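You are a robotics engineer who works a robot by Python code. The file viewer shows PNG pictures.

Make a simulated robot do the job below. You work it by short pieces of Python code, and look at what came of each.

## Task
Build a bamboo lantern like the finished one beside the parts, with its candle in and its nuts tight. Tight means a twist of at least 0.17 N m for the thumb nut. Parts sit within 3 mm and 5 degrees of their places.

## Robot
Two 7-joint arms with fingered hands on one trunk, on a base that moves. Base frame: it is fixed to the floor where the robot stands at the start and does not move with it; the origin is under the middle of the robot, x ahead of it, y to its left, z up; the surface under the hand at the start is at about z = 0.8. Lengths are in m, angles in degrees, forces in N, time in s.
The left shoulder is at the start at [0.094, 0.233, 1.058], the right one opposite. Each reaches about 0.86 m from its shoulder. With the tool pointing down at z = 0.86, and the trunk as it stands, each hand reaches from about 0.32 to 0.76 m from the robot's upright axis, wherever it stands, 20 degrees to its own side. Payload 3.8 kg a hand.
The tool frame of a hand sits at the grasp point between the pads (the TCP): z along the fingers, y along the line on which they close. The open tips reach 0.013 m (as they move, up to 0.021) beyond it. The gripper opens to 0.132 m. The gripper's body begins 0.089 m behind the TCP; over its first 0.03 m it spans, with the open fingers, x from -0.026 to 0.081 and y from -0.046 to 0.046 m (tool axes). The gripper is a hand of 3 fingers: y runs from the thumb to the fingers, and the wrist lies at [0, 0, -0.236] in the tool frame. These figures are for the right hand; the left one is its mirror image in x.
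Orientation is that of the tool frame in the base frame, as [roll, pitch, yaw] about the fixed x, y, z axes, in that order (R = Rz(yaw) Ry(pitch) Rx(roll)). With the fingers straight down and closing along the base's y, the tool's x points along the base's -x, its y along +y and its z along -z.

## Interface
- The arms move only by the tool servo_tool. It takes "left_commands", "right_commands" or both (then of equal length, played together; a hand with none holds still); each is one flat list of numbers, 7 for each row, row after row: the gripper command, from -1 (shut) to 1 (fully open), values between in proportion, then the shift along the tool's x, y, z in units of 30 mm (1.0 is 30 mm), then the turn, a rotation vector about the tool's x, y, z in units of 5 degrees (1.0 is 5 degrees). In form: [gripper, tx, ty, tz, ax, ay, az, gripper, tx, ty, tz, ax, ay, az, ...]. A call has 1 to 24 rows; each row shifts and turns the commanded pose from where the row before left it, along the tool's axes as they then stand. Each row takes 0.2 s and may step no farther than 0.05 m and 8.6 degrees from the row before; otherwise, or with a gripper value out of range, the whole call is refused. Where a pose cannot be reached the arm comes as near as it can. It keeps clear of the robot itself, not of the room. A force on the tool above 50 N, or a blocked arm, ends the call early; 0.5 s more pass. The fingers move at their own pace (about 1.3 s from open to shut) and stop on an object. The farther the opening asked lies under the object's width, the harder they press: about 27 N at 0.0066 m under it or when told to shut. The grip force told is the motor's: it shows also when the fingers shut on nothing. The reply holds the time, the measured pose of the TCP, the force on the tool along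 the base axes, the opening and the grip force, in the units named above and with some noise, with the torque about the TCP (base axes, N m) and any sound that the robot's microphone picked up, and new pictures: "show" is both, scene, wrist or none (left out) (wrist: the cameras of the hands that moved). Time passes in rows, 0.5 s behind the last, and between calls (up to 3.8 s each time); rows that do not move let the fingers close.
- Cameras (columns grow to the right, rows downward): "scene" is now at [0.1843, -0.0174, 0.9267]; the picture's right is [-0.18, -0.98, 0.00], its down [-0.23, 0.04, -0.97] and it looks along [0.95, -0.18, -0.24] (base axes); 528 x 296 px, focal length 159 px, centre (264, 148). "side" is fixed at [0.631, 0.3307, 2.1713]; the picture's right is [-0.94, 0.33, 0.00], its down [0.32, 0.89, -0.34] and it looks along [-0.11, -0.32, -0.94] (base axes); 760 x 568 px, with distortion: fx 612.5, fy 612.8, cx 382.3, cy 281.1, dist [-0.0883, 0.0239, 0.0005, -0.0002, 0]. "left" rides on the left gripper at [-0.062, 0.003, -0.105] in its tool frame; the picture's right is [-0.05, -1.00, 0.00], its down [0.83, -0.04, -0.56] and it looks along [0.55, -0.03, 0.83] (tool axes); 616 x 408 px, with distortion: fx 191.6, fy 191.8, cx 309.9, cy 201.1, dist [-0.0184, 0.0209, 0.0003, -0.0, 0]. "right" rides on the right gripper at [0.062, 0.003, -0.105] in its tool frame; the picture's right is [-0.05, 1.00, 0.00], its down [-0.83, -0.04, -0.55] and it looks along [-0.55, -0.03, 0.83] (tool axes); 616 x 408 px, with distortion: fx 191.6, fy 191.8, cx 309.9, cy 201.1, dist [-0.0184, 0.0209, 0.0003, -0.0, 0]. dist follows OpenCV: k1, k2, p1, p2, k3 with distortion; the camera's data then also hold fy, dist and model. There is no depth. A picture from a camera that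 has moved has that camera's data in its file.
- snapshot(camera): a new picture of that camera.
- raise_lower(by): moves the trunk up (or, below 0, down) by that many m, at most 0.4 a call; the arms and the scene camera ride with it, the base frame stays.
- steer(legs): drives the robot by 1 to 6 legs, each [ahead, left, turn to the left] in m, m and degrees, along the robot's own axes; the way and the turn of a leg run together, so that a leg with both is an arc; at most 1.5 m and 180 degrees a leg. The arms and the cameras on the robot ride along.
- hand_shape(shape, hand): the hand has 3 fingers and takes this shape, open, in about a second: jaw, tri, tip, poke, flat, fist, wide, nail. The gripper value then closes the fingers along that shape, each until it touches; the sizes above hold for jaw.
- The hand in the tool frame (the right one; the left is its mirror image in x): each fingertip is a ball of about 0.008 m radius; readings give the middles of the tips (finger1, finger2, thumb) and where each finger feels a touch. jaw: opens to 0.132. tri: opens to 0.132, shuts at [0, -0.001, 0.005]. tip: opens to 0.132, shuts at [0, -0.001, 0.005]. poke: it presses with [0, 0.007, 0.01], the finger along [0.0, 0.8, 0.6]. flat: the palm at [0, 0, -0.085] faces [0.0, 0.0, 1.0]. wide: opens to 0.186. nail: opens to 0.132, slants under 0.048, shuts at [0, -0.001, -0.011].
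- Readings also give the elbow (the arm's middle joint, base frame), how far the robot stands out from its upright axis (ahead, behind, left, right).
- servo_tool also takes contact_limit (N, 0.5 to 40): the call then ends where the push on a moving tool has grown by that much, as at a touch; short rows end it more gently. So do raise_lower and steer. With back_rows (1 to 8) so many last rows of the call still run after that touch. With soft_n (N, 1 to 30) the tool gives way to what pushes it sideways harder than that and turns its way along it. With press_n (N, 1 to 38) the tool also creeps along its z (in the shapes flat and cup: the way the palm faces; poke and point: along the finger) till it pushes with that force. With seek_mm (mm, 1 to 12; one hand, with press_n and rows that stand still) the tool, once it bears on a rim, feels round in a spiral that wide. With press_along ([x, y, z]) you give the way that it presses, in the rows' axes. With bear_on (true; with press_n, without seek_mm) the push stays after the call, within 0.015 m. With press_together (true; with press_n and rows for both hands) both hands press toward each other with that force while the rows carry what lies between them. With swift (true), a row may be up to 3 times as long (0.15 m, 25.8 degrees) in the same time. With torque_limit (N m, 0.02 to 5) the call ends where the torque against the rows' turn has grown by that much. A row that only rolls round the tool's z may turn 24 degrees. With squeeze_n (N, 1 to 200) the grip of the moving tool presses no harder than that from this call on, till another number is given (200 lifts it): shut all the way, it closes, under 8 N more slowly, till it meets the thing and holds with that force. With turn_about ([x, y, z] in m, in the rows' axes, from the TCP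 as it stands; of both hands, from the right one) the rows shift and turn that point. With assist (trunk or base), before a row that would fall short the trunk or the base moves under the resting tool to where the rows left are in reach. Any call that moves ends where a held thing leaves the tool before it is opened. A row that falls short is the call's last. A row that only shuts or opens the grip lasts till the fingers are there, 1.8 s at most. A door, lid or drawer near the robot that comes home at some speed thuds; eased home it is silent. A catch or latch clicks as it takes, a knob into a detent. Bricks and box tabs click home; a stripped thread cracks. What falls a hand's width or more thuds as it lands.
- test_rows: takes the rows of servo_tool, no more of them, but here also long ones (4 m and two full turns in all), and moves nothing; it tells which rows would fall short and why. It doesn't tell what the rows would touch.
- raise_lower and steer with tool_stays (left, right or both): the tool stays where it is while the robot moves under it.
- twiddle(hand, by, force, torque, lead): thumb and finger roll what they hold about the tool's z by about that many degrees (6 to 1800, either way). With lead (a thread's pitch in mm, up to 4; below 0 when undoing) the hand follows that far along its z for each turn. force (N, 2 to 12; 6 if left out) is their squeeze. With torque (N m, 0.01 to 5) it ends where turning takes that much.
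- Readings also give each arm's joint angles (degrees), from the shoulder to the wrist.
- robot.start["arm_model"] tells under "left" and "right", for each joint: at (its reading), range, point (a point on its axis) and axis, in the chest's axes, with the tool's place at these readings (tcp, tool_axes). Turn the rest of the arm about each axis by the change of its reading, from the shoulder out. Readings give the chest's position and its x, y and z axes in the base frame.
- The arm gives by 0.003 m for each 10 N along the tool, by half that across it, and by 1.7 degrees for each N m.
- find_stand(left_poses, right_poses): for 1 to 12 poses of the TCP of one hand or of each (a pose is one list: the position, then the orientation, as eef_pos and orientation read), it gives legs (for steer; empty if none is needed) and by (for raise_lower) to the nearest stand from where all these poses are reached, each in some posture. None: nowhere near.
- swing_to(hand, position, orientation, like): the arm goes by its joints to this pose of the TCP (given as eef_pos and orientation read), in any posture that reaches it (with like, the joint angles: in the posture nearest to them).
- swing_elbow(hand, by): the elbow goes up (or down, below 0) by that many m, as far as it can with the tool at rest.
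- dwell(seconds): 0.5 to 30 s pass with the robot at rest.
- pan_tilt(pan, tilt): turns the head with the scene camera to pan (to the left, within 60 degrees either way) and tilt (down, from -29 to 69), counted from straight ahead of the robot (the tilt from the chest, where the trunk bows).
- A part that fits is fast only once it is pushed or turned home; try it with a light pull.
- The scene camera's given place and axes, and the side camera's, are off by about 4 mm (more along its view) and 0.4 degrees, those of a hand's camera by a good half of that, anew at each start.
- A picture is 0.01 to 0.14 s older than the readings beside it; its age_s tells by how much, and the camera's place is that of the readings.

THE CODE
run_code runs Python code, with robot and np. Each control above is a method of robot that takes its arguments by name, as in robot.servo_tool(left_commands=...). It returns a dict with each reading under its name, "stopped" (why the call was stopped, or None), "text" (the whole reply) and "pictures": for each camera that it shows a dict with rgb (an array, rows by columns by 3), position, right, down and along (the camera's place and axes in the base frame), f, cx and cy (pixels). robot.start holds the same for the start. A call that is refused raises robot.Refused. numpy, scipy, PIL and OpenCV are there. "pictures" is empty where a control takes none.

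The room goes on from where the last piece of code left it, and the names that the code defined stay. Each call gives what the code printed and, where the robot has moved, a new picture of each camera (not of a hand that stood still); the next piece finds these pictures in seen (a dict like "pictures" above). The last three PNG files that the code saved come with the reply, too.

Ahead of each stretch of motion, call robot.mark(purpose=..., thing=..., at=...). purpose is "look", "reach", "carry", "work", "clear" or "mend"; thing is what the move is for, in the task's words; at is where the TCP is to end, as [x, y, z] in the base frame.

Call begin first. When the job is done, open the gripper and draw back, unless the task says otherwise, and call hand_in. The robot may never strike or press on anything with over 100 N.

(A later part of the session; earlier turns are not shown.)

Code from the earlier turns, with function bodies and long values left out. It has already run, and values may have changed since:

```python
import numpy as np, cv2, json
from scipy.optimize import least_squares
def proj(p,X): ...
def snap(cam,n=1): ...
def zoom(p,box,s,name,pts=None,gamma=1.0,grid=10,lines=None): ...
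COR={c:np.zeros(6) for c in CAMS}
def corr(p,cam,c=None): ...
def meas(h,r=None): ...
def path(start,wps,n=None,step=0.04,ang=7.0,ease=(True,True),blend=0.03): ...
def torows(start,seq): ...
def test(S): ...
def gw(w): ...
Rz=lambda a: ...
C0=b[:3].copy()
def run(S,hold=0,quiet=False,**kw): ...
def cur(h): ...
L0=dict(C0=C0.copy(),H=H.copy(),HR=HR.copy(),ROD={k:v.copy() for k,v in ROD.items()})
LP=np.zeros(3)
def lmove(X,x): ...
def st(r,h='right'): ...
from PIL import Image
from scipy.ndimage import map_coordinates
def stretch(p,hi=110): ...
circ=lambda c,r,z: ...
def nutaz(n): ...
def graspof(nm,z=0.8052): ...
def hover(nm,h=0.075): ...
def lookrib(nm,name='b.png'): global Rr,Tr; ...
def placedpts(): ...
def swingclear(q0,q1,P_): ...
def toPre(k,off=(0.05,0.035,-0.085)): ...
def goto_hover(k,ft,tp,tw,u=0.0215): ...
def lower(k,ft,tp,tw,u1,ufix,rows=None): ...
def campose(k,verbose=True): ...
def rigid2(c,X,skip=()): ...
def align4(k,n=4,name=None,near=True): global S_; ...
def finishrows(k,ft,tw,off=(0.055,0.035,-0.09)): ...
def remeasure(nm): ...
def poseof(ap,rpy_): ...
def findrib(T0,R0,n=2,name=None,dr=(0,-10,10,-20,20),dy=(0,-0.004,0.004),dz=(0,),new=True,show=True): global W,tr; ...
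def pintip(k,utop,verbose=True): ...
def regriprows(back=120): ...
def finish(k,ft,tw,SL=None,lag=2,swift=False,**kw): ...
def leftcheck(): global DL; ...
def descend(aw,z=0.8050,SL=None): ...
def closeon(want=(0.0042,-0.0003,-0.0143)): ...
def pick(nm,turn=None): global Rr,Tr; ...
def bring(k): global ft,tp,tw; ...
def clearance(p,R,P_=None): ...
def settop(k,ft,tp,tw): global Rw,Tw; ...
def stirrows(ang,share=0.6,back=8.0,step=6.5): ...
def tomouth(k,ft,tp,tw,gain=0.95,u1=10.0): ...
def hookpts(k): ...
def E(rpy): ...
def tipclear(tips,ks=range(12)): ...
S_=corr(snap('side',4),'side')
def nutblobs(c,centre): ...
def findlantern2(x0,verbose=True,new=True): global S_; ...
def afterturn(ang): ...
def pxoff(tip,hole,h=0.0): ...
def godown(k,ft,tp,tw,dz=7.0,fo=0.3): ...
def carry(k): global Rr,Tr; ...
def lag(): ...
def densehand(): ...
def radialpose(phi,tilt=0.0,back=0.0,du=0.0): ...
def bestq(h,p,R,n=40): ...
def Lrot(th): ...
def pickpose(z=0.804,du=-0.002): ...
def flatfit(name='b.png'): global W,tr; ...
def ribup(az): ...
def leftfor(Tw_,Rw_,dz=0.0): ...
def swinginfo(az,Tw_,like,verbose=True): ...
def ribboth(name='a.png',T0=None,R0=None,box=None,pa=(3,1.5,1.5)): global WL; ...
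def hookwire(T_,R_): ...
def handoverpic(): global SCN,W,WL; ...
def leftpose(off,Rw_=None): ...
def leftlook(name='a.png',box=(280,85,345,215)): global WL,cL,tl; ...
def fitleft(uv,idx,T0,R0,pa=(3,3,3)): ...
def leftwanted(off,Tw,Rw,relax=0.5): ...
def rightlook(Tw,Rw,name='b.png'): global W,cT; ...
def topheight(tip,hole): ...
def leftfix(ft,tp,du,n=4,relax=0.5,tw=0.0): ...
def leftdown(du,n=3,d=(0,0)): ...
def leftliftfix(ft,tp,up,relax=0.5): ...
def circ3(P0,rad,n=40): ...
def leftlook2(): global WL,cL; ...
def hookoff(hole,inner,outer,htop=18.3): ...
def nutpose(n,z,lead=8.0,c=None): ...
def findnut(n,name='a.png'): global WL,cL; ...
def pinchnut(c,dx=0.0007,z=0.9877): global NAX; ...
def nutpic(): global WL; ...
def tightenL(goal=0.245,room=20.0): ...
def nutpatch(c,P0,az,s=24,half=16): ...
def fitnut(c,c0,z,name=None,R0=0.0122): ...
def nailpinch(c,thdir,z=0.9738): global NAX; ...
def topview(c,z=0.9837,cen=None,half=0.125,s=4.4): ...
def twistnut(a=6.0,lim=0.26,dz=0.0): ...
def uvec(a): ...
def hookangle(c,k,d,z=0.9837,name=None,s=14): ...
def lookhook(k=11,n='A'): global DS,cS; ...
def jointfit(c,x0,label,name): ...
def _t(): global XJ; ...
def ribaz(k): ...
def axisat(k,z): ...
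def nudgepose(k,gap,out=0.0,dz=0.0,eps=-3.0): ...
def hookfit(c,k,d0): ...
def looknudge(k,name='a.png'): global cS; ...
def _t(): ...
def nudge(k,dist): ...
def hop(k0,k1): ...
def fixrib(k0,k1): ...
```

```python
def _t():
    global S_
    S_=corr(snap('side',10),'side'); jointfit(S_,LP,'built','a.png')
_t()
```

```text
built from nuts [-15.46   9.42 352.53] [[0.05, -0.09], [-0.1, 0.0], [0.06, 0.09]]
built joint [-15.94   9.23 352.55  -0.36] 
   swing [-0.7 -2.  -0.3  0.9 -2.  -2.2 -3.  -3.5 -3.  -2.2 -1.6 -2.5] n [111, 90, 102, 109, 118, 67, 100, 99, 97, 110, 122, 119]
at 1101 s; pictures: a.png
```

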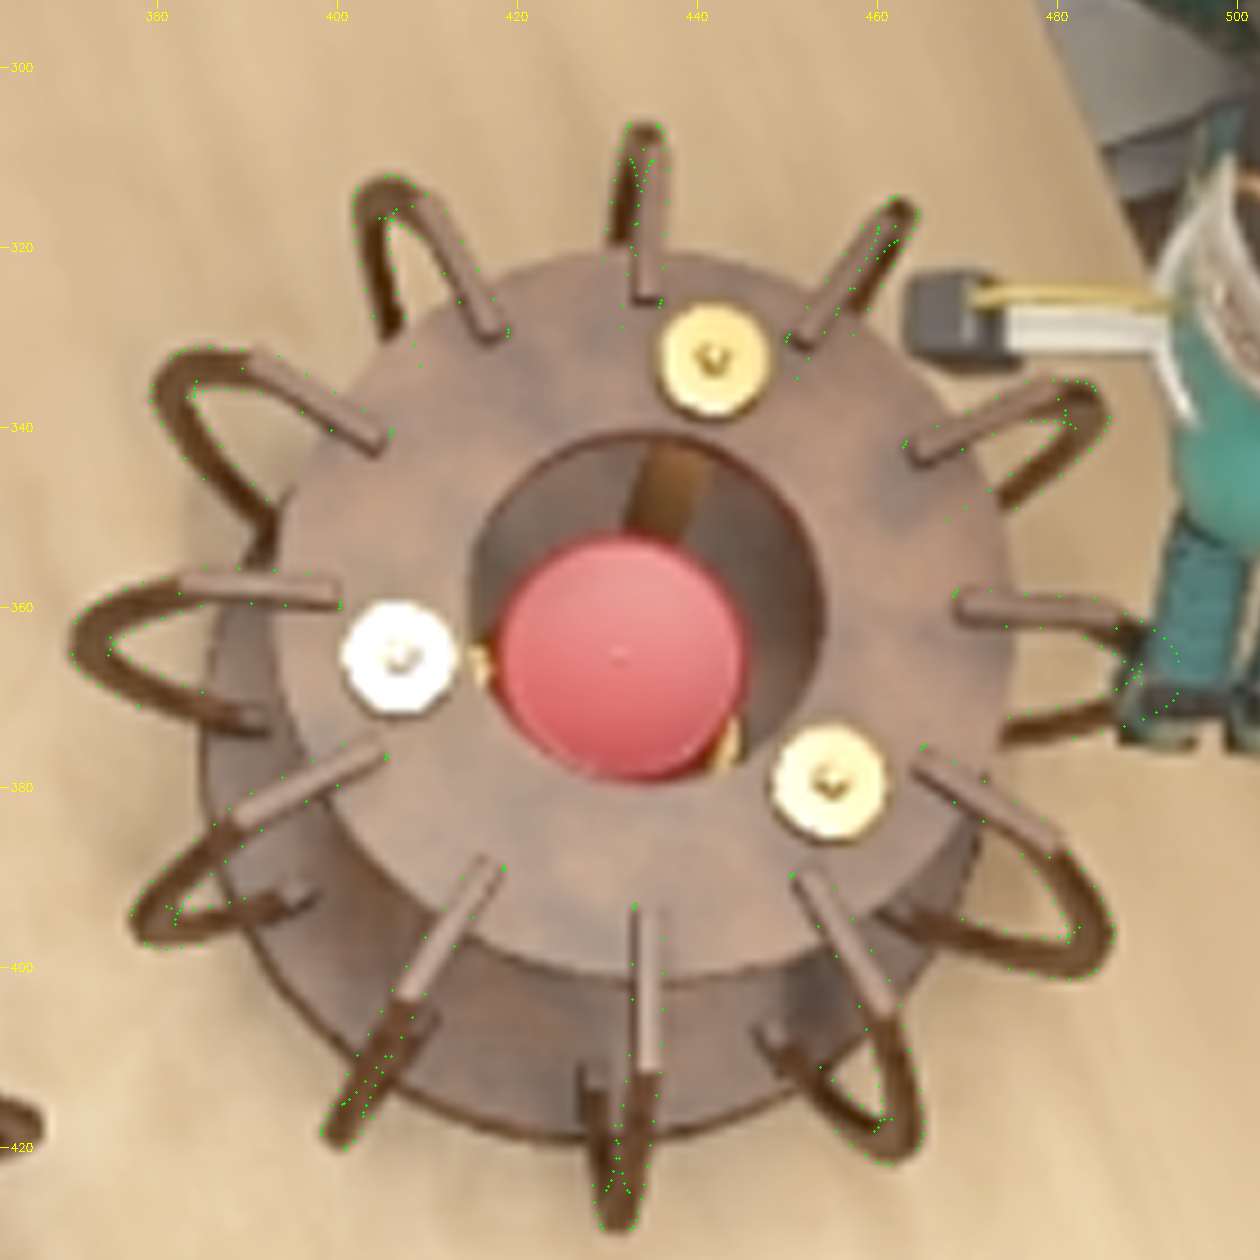

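```python
def fixrib(k0,k1):
    o=hop(k0,k1)
    if o is None: return
    t,gap,im=o
    if not(-5<t<-0.3 and 0.001<gap<0.009): print('check first'); return
    t2,gap2,im2=nudge(k1,gap+(1.0-t)*0.00064); Image.fromarray(np.hstack([im,im2])).save('a.png'); return t2
fixrib(5,6)
```

```text
1103.4 [0.3311, 0.0728, 0.9597] w 0.0821 g 0.0 F [0.5, -0.4, 0.8] [[-11.9, 49.5, 4.9], [11.7, 50.6, 5.7], [-0.3, -51.5, 3.8]] touch None
10 None [-179.7, -0.2, -174.0] [-0.  -1.3 -0.3]
  rib 6 score 2.48 offset 0.6 direction -2.4 gap 5.6 mm; ball r 111.9 z 0.9545
1104.4 [0.3313, 0.0673, 0.9595] w 0.0821 g 0.1 F [-0.1, 0.8, -0.3] [[-11.9, 49.5, 4.9], [11.7, 50.6, 5.7], [-0.3, -51.5, 3.8]] touch None
  moved 5.5 of 7.8 None
  rib 6 score 2.45 offset 0.2 direction -0.0 gap 0.7 mm; ball r 111.8 z 0.9544
at 1104 s; pictures: scene, left, side, a.png
```

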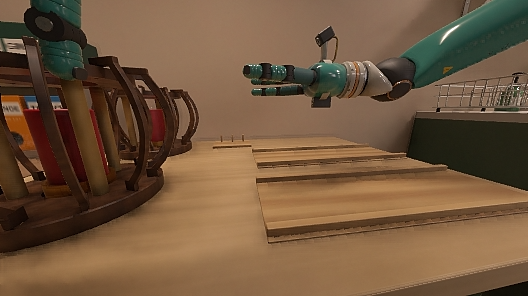

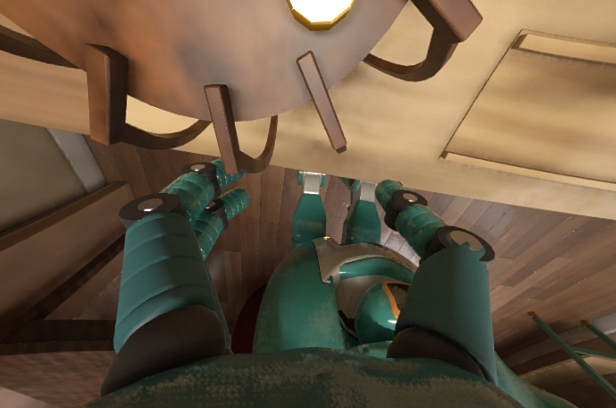

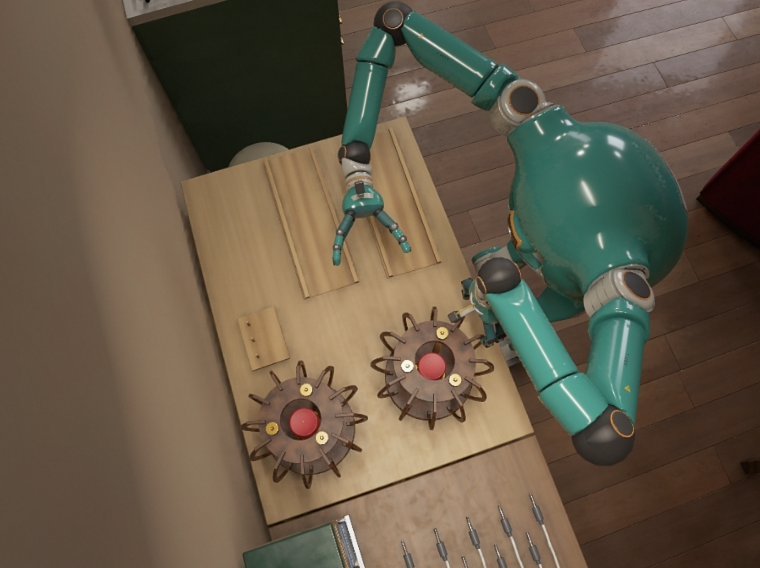

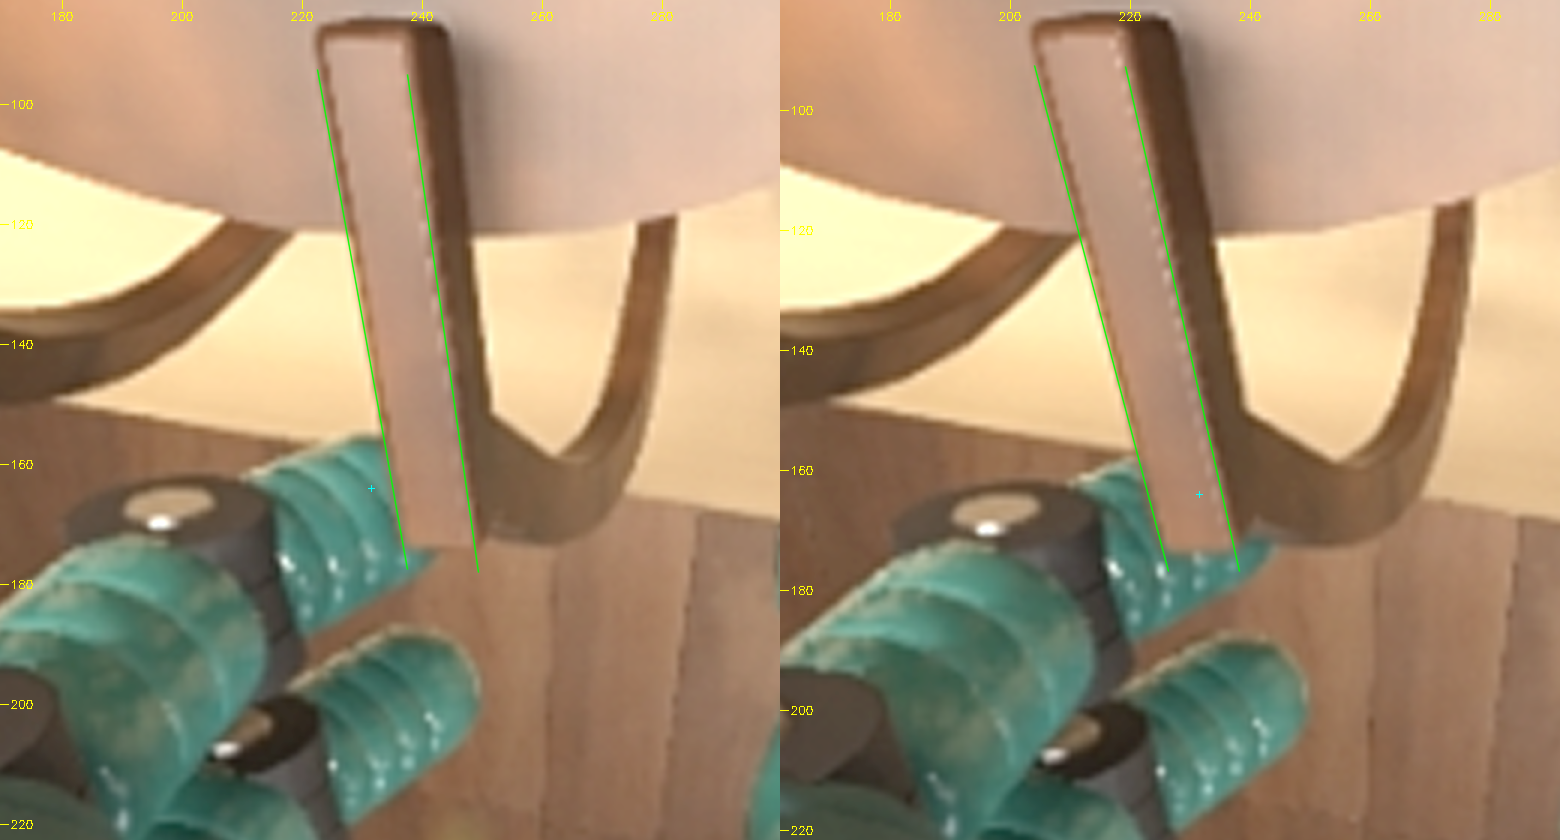

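```python
fixrib(6,7)
```

```text
1106.9 [0.3707, 0.0201, 0.961] w 0.0821 g 0.1 F [0.9, -0.7, 0.0] [[-11.9, 49.5, 4.9], [11.7, 50.6, 5.7], [-0.3, -51.5, 3.8]] touch None
10 None [179.8, 0.0, -144.2] [-1.2 -0.8  1. ]
  rib 7 score 2.33 offset -1.1 direction -3.2 gap 5.1 mm; ball r 112.9 z 0.9563
1107.9 [0.3762, 0.0157, 0.9604] w 0.0821 g 0.0 F [-0.5, 0.6, -0.3] [[-11.9, 49.5, 4.9], [11.7, 50.6, 5.7], [-0.3, -51.5, 3.8]] touch None
  moved 6.9 of 7.7 None
  rib 7 score 2.18 offset -0.1 direction 1.0 gap 0.8 mm; ball r 110.4 z 0.9557
at 1108 s; pictures: scene, left, side, a.png
```

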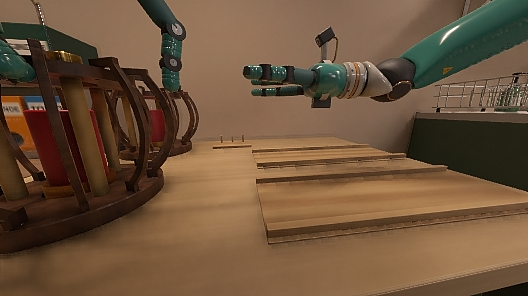

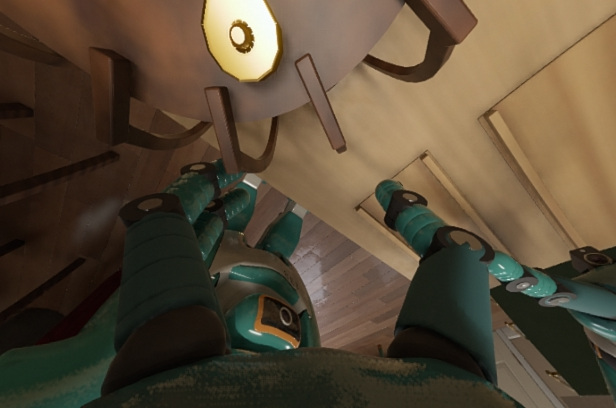

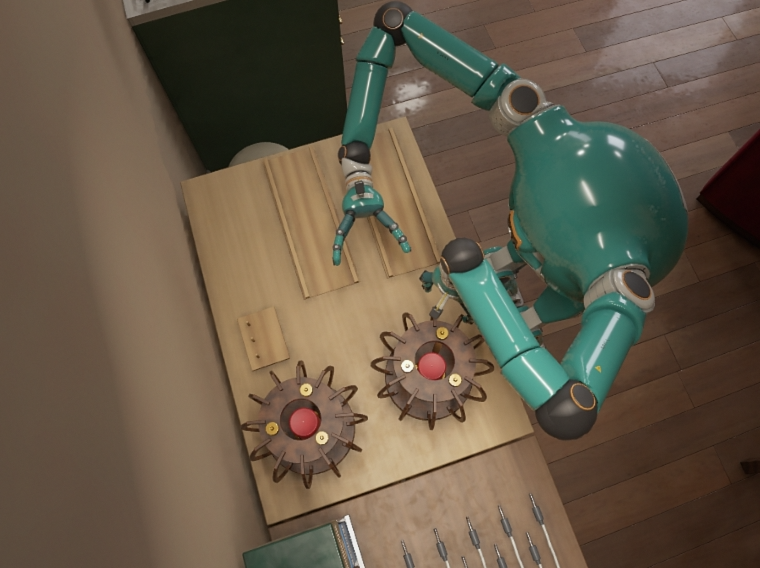

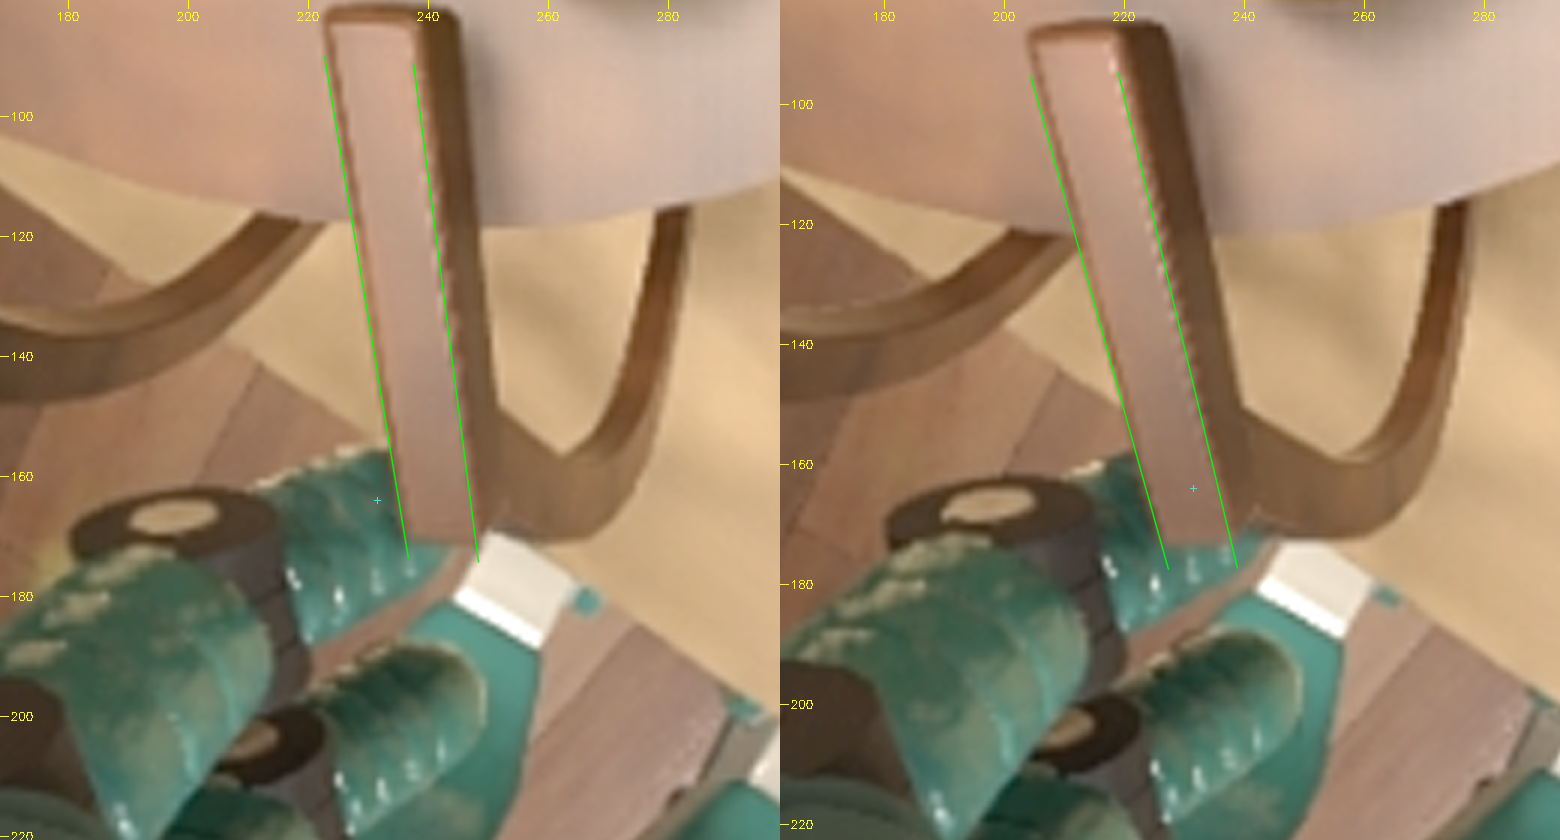

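```python
fixrib(7,8)
def _t():
    global S_
    S_=corr(snap('side',10),'side'); jointfit(S_,LP,'built','b.png')
_t()
```

```text
1110.4 [0.4338, -0.0021, 0.9594] w 0.0821 g 0.2 F [-0.2, -0.3, -0.2] [[-11.9, 49.5, 4.9], [11.7, 50.6, 5.7], [-0.3, -51.5, 3.8]] touch None
10 None [179.9, 0.0, -114.0] [-0.   2.8 -0.6]
  rib 8 score 2.10 offset -0.8 direction -1.8 gap 7.0 mm; ball r 109.1 z 0.9546
1111.5 [0.443, -0.0059, 0.9605] w 0.0821 g 0.1 F [0.0, 0.5, 0.3] [[-11.9, 49.5, 4.9], [11.7, 50.6, 5.7], [-0.3, -51.5, 3.8]] touch None
  moved 10.0 of 8.8 None
  rib 8 score 2.03 offset 1.1 direction 3.0 gap 0.6 mm; ball r 107.9 z 0.9557
built from nuts [-15.5    9.37 352.52] [[0.01, -0.14], [-0.14, -0.06], [0.13, 0.2]]
built joint [-15.92   9.27 352.37  -0.38] 
   swing [ -0.2  -1.5  -0.1   1.4  -1.5  -1.9   0.  -21.6   2.5  -1.7  -1.1  -2. ] n [111, 92, 105, 111, 119, 25, 0, 6, 66, 105, 121, 117]
at 1111 s; pictures: scene, left, side, a.png, b.png
```

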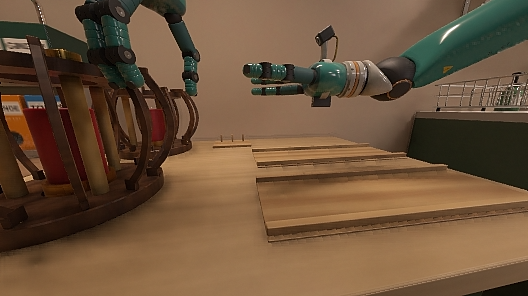

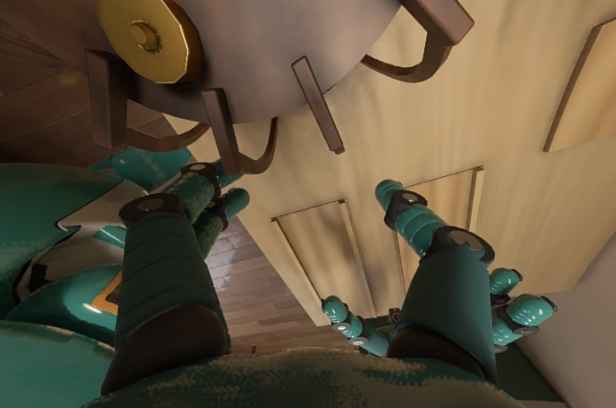

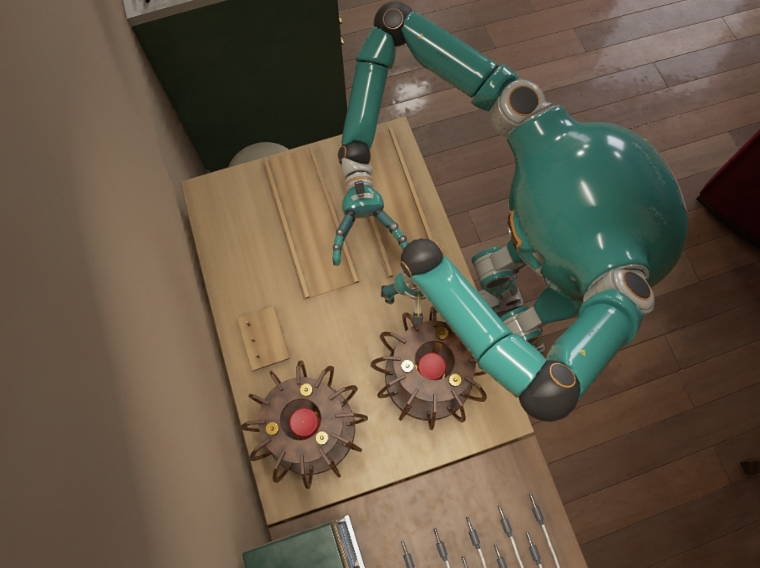

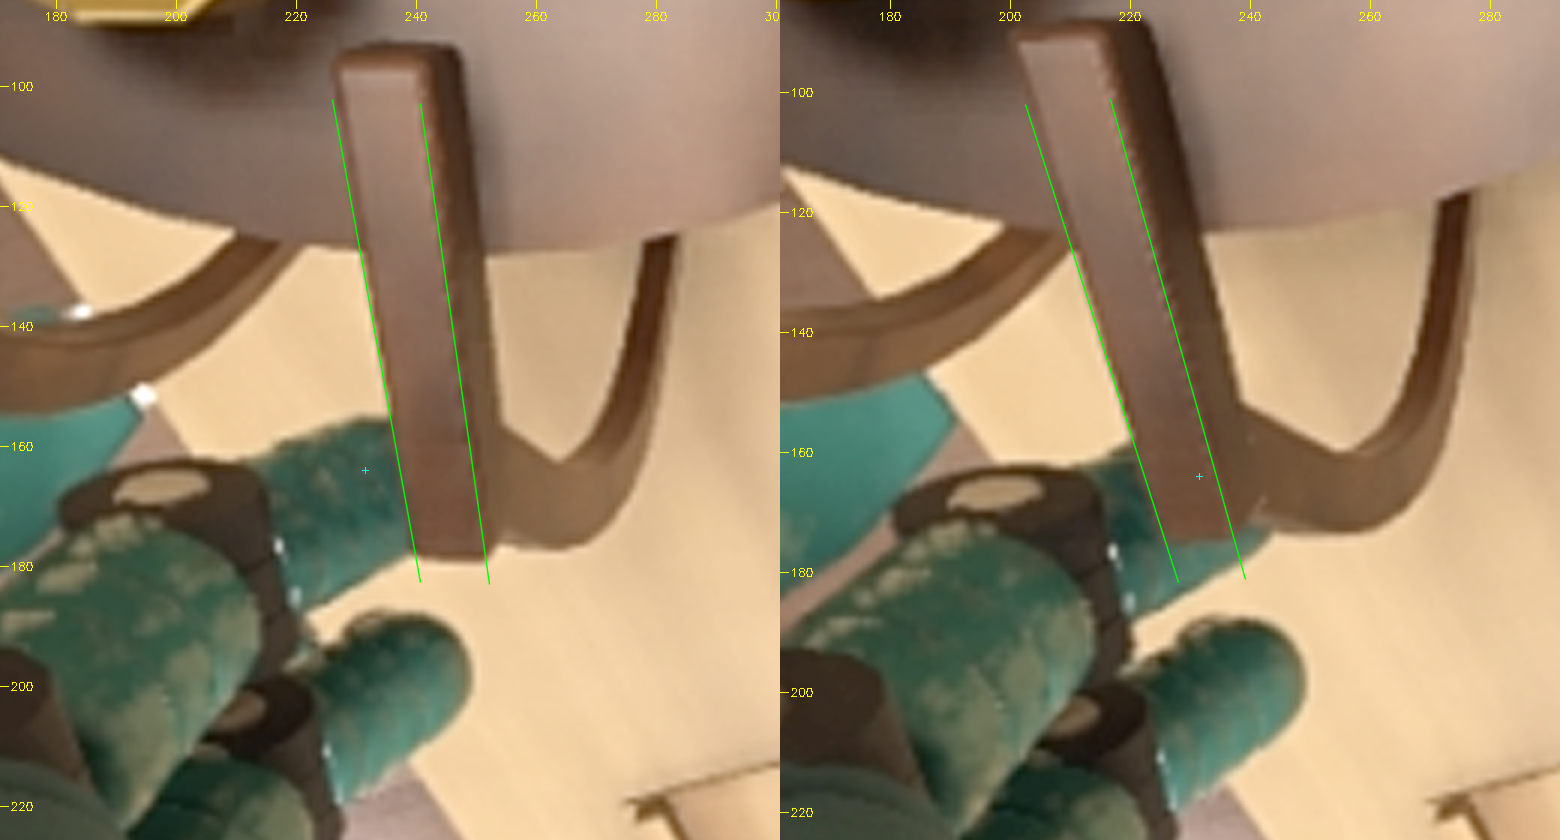

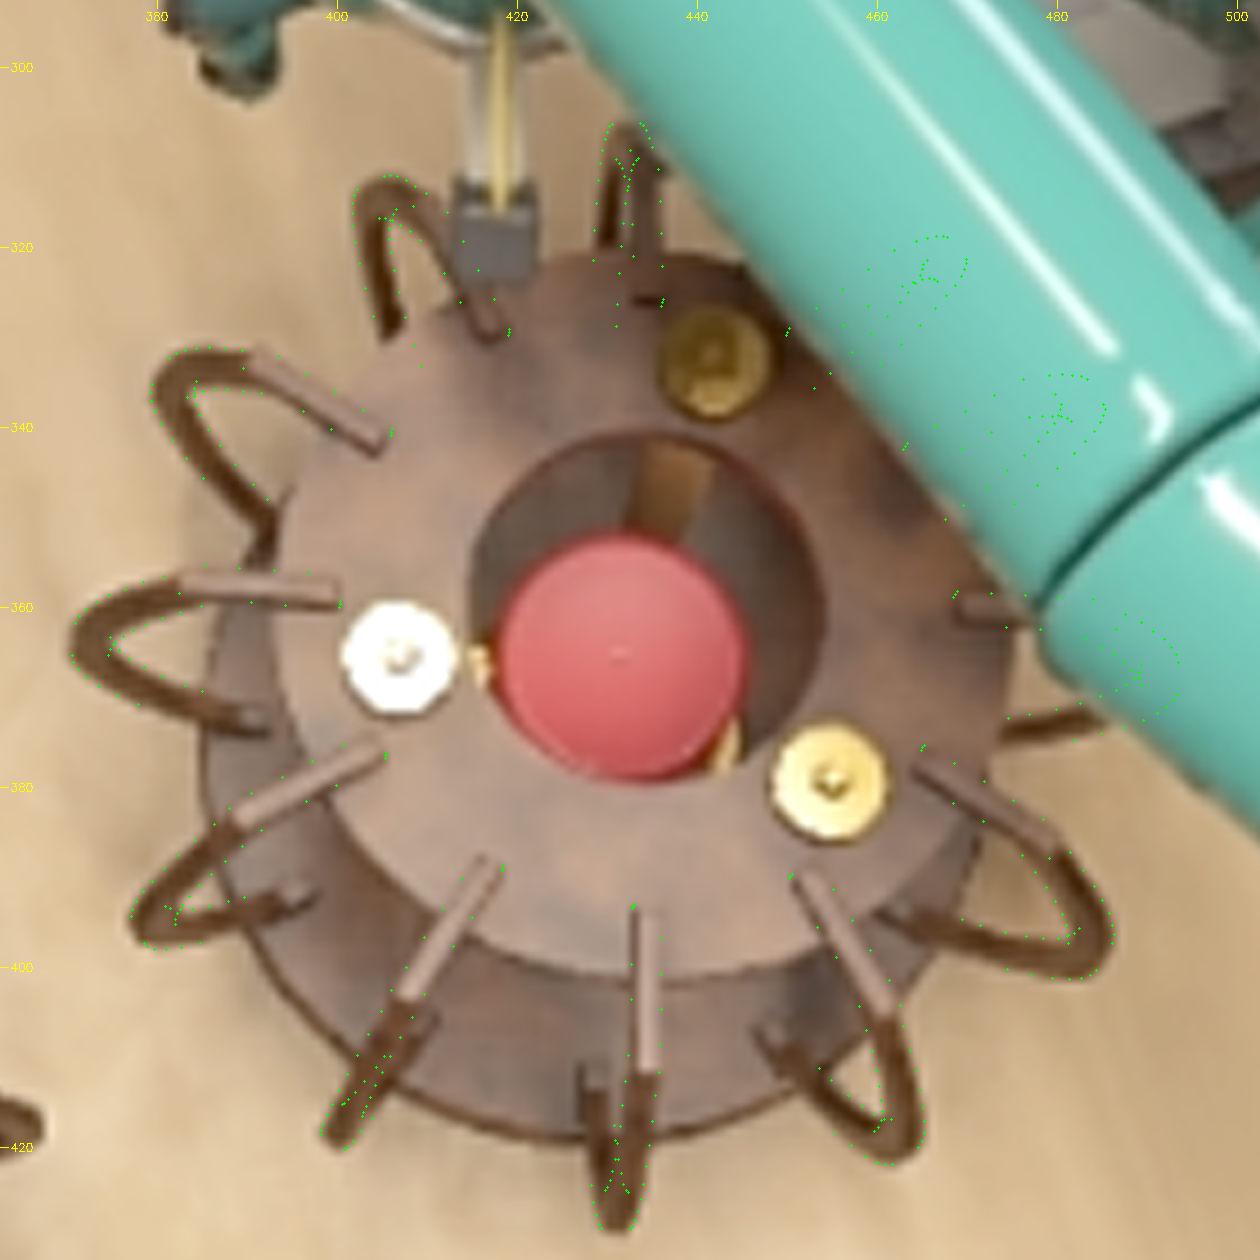

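```python
def _t():
    pc,R,g=cur('left'); u0=uvec(ribaz(8)); n0=uvec(ribaz(8)+90); up=np.array([0,0,1.0])
    S=[(pc-n0*0.0025+u0*0.001+up*0.001,R,g),(pc-n0*0.006+u0*0.005+up*0.008,R,g),(pc-n0*0.007+u0*0.009+up*0.025,R,g),(pc-n0*0.007+u0*0.009+up*0.05,R,g)]
    end=np.array([0.40,0.34,1.10]); a=S[-1][0]
    S2=path(S[-1],[(np.r_[a[:2]+[0,0.015],1.075],R,gw(0.095)),(end,Rz(-20)@R,1.0)],step=0.042,blend=0.04,ease=(False,True))
    r=test({'left':S+S2})
    if 'every row is in reach' not in r['text']: return
    robot.mark(purpose='clear',thing='lantern',at=[float(x) for x in end])
    r=run({'left':S+S2})
    global S_,XJ
    S_=corr(snap('side',12),'side'); XJ=jointfit(S_,LP,'built','a.png')
    r=snap('right',10); zoom(stretch(r,170),(180,85,490,245),4.8,'b.png',None,0.75,20)
    s=snap('scene',10); zoom(stretch(s,170),(0,30,200,260),5,'c.png',None,0.7,20)
_t()
```

```text
test: left hand would fall short: row 14, 15 (row 14: joint 1, 6 at its end (1 is at the shoulder); short by 0.025 m and 1.0 degrees; another posture of the arm reaches the last pose; with assist the robot looks for a place from which the rows are in reach)
left fingertips at the last pose, as now bent (base frame): [[0.372, 0.384, 1.095], [0.355, 0.367, 1.096], [0.436, 0.305, 1.097]]
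at 1111 s; pictures: scene, side
```

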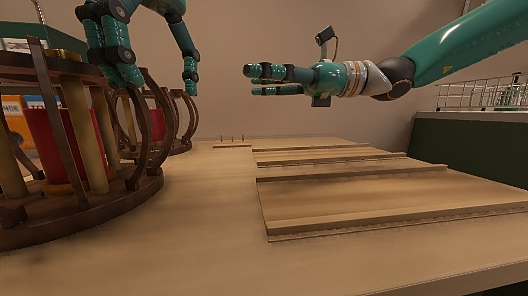

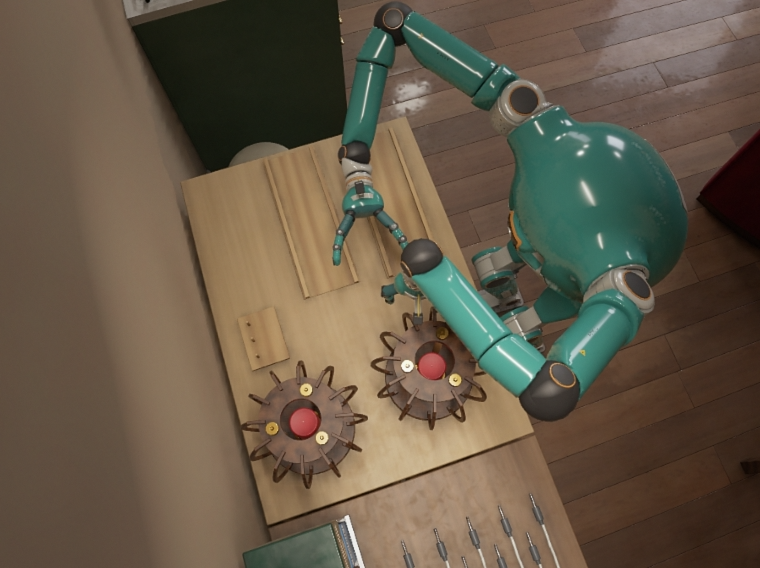

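```python
def _t():
    pc,R,g=cur('left'); u0=uvec(ribaz(8)); n0=uvec(ribaz(8)+90); up=np.array([0,0,1.0])
    S=[(pc-n0*0.0025+u0*0.001+up*0.001,R,g),(pc-n0*0.006+u0*0.005+up*0.008,R,g),(pc-n0*0.007+u0*0.009+up*0.025,R,g),(pc-n0*0.007+u0*0.009+up*0.05,R,g)]
    a=S[-1][0]
    for end in ([0.42,0.36,1.055],[0.44,0.35,1.05]):
        end=np.array(end)
        S2=path(S[-1],[(np.r_[a[:2]+[0,0.008],1.055],R,gw(0.095)),(end,R,1.0)],step=0.042,blend=0.025,ease=(False,True))
        r=test({'left':S+S2})
        if 'every row is in reach' in r['text']: break
    else: return
    print([np.round(s[0],3).tolist() for s in S2[:4]])
    robot.mark(purpose='clear',thing='lantern',at=[float(x) for x in end])
    r=run({'left':S+S2})
    global S_,XJ
    S_=corr(snap('side',12),'side'); XJ=jointfit(S_,LP,'built','a.png')
    r=snap('right',10); zoom(stretch(r,170),(180,85,490,245),4.8,'b.png',None,0.75,20)
    s=snap('scene',10); zoom(stretch(s,170),(0,30,200,260),5,'c.png',None,0.7,20)
_t()
```

```text
test: every row is in reach
left fingertips at the last pose, as now bent (base frame): [[0.378, 0.392, 1.05], [0.368, 0.37, 1.05], [0.466, 0.34, 1.051]]
[[0.432, -0.005, 1.045], [0.431, 0.025, 1.055], [0.43, 0.063, 1.055], [0.429, 0.102, 1.055]]
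t 1115.0 stopped: None
  left [0.418, 0.36, 1.0549] [-180.0, -0.1, -114.1] F [-0.6, 0.2, 0.6] T [0.0, 0.01, 0.02] w 0.1314 g 0.0 q [143.0, 107.2, -86.2, 99.7, -68.9, 112.9, 1.8]
  | left joints allow a turn about the tool's z of: [170.0, -170.0]
built from nuts [-15.47   9.42 352.53] [[0.03, -0.09], [-0.1, -0.01], [0.07, 0.1]]
built joint [-15.93   9.26 352.47  -0.36] 
   swing [-0.5 -1.8 -0.4  1.2 -2.  -2.1 -0.6  0.   2.2 -2.  -1.3 -2.3] n [110, 91, 100, 110, 114, 117, 102, 77, 100, 110, 122, 116]
at 1115 s; pictures: scene, left, side, a.png, b.png, c.png
```

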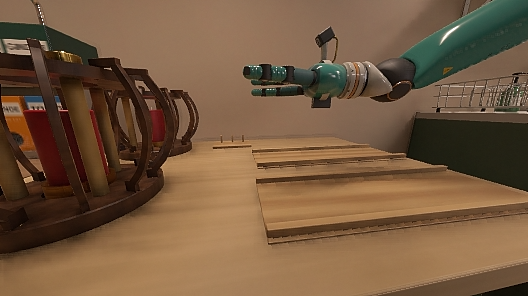

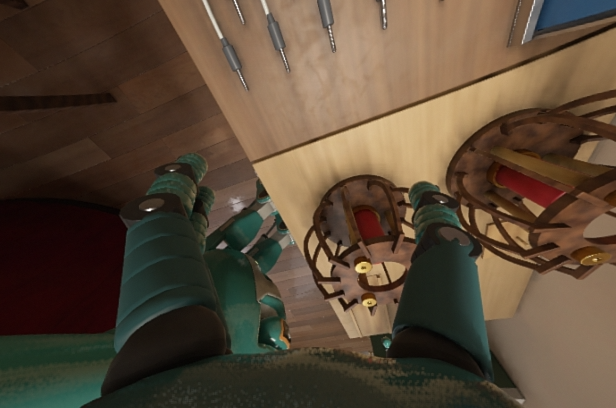

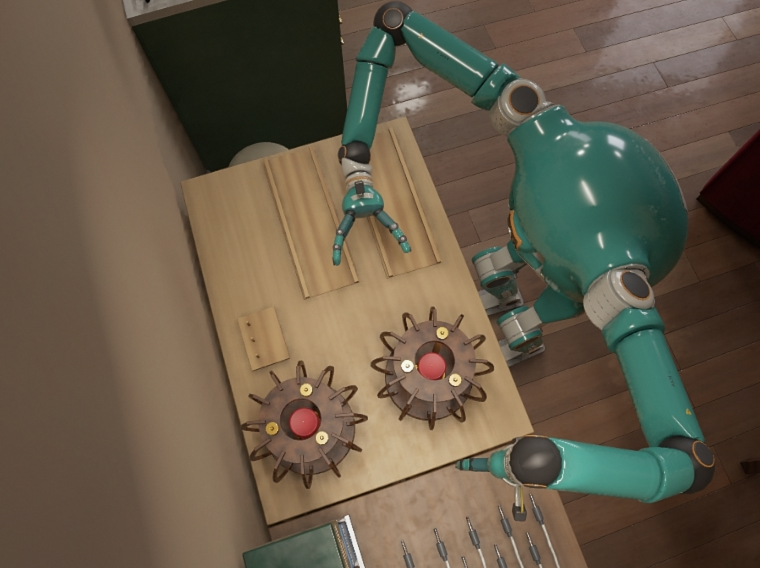

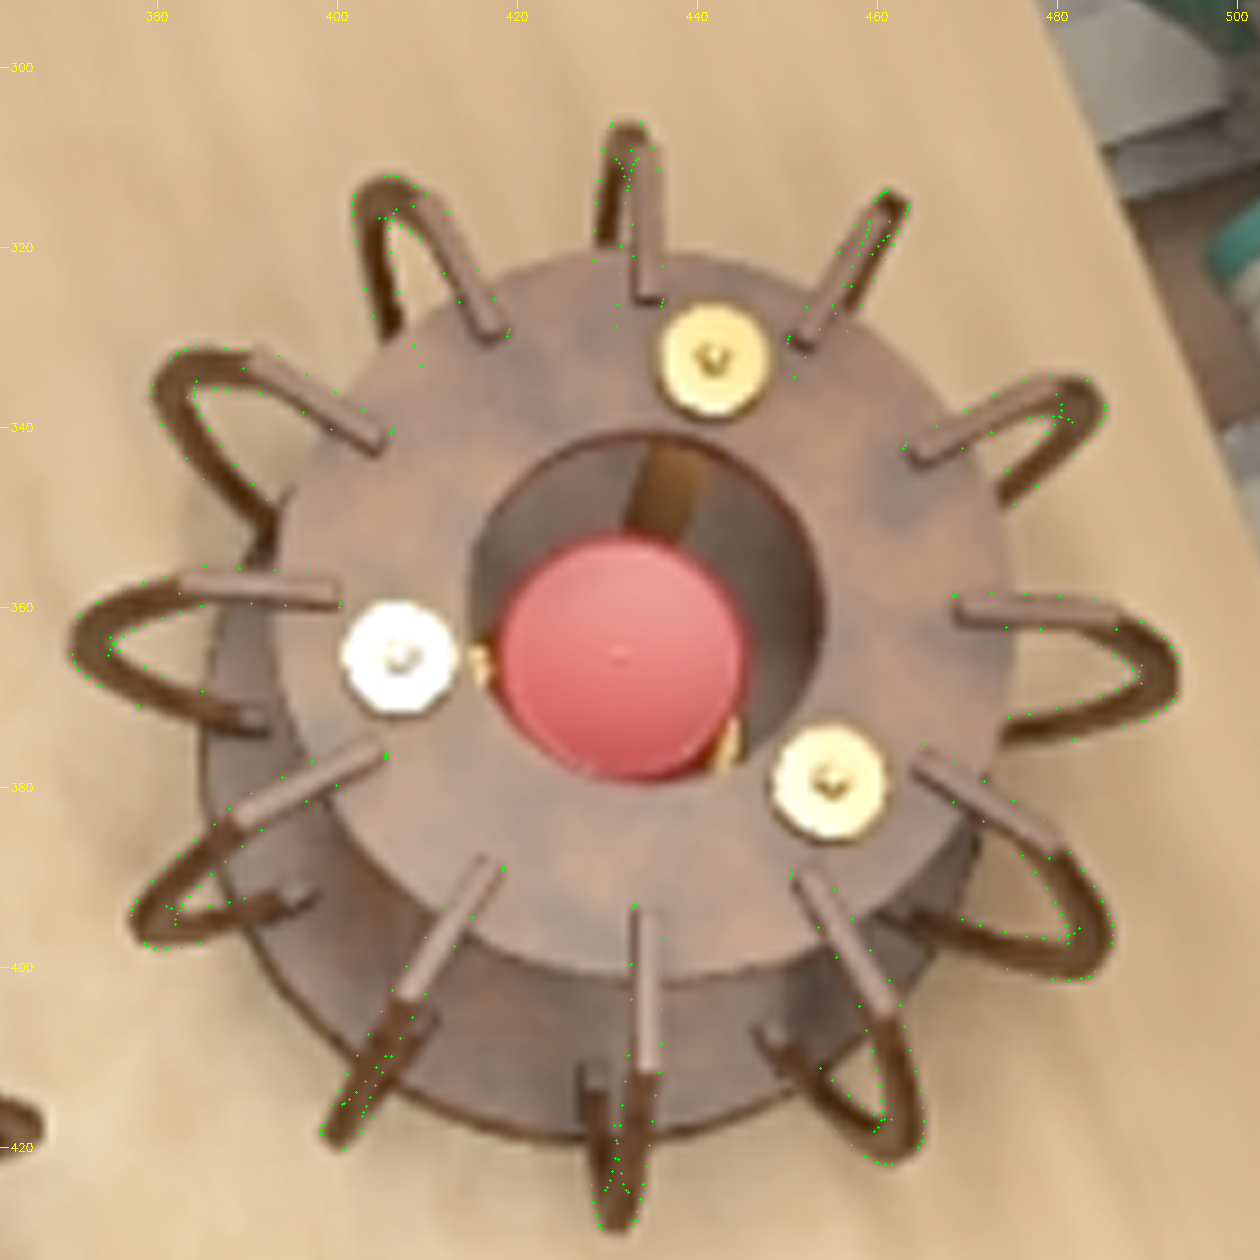

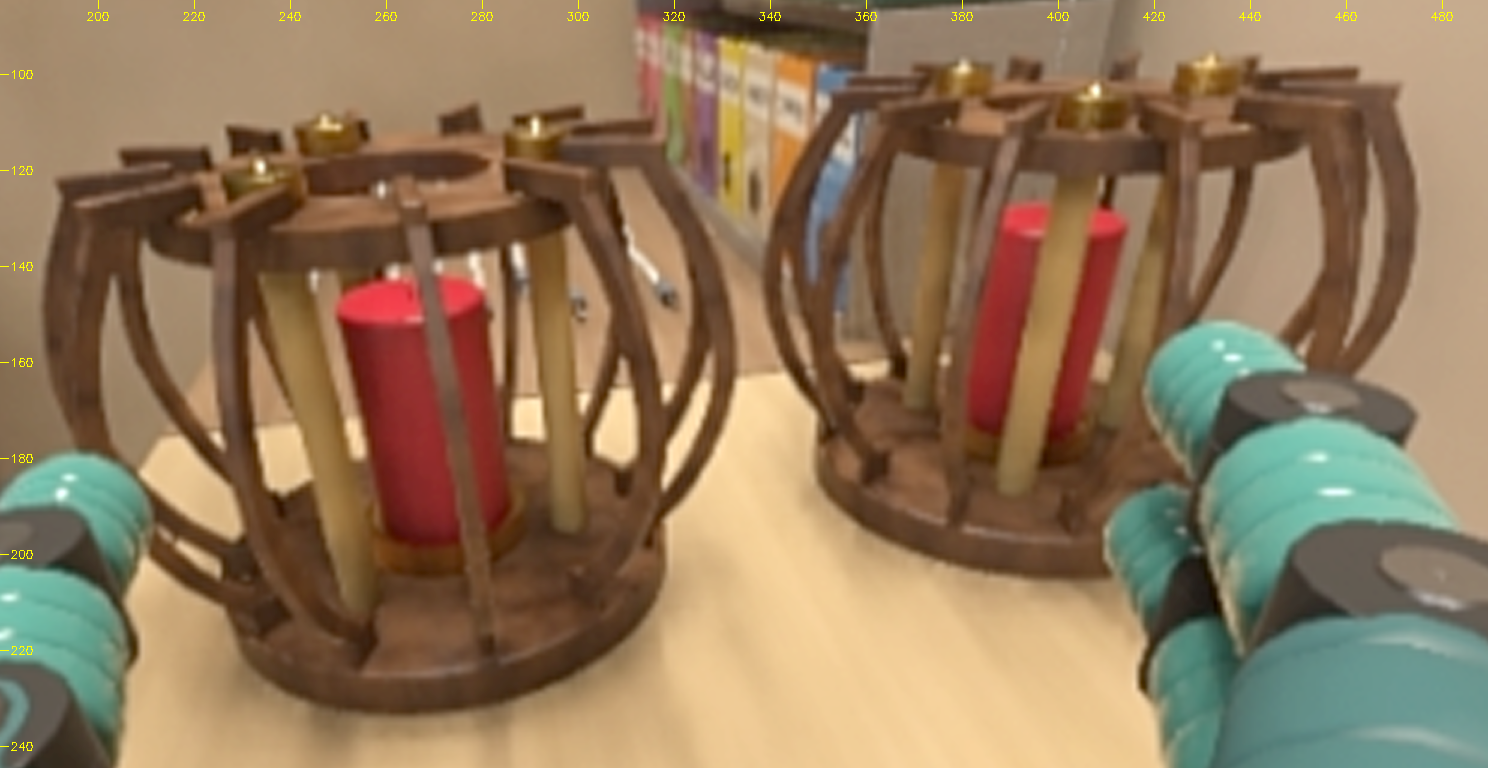

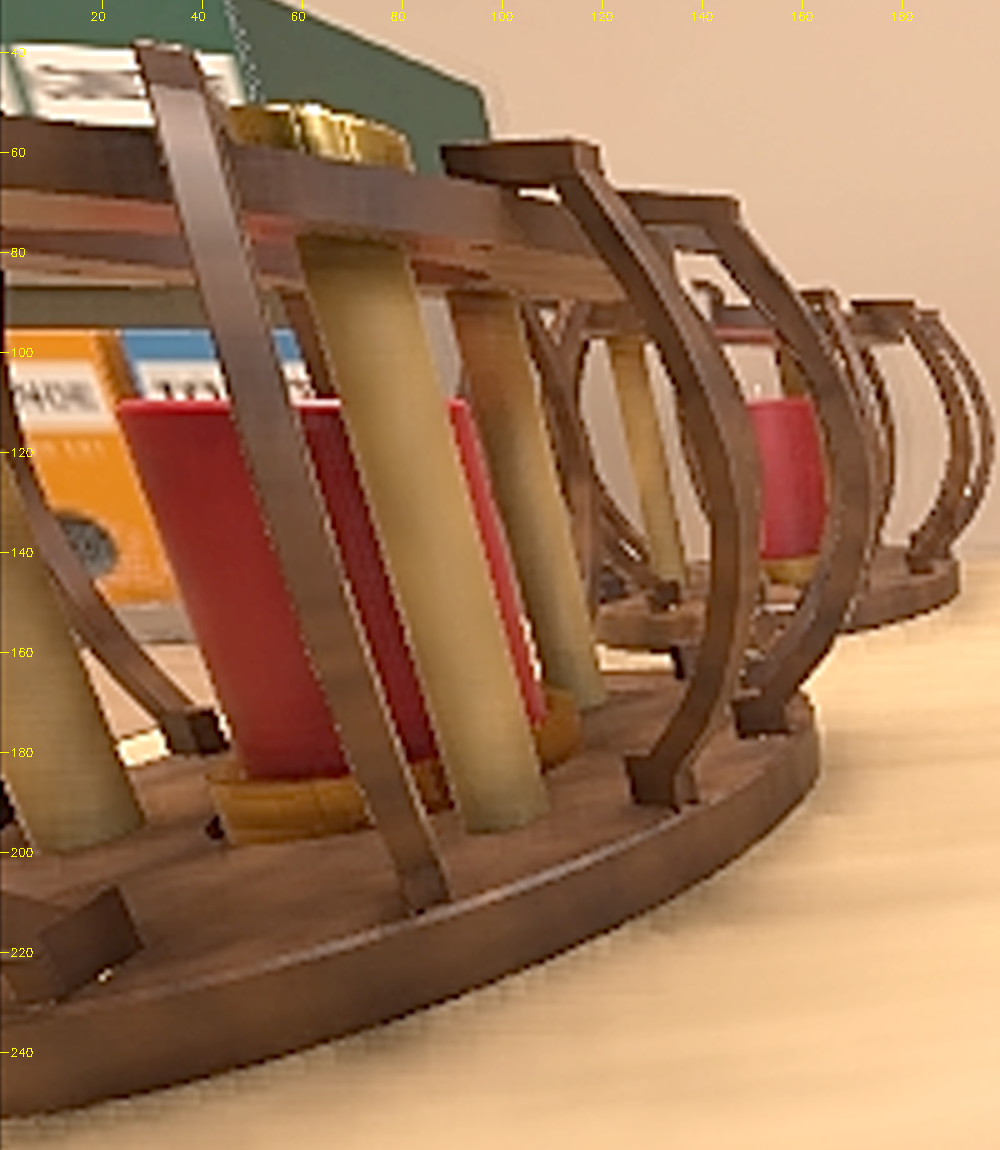

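```python
def _t():
    c=S_; im=c['rgb'].astype(float); t=np.linspace(0,2*np.pi,72,endpoint=False); e=np.c_[np.cos(t),np.sin(t),0*t]
    def circ(f,cc,r0,dr,sg):
        rr=np.arange(r0-dr,r0+dr,0.00005); cc=np.array(cc,float)
        for it in range(3):
            pts=[]
            for d in e:
                g=np.gradient(cv2.GaussianBlur(map_coordinates(f,proj(c,cc+rr[:,None]*d).T[::-1],order=3)[None],(0,0),8)[0]); pts.append(cc+rr[np.argmax(np.abs(g) if sg==0 else sg*g)]*d)
            pts=np.array(pts); s=least_squares(lambda y:(np.linalg.norm(pts[:,:2]-y[:2],axis=1)-y[2])*1e3,np.r_[cc[:2],r0],loss='cauchy',f_scale=0.3).x; cc[:2]=s[:2]
        return cc,s[2]
    for lab,x in (('built',[-15.47,9.42,352.53]),('model',[268.9,30.11,-0.83])):
        cen=lmove(L0['C0'],np.array(x)); a,r=circ(im[...,0],np.r_[cen[:2],0.9265],0.027,0.004,-1); b,r2=circ(im.sum(2),np.r_[cen[:2],0.9738],0.040,0.003,1)
        print(lab,'centre',cen.round(4),'candle top off',((a-cen)[:2]*1e3).round(1),'R %.1f'%(r*1e3),'ring off',((b-cen)[:2]*1e3).round(1),'R %.1f'%(r2*1e3))
    s=corr(snap('scene',8),'scene') if 'scene' in COR else snap('scene',8)
    L=[]
    for x in ([-15.47,9.42,352.53],[268.9,30.11,-0.83]):
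        cen=lmove(L0['C0'],np.array(x)); L+=[proj(s,circ3(cen+[0,0,dz],0.034)) for dz in (0,0.010)]
    zoom(stretch(s,170),(20,95,200,215),8,'a.png',None,0.7,20,L)
    l=snap('left',8); zoom(stretch(l,170),(290,95,616,320),4.5,'b.png',None,0.7,20)
    a=robot.start['pictures']['side']['rgb']; Image.fromarray(np.hstack([a,snap('side',2)['rgb']])).save('c.png')
_t()
```

```text
built centre [0.4496 0.1234 0.8235] candle top off [1.8 0.9] R 27.0 ring off [-0.4 -0.2] R 39.8
model centre [0.734  0.1441 0.8235] candle top off [-0.1  0.3] R 27.2 ring off [0.3 0.1] R 39.8
at 1115 s; pictures: a.png, b.png, c.png
```

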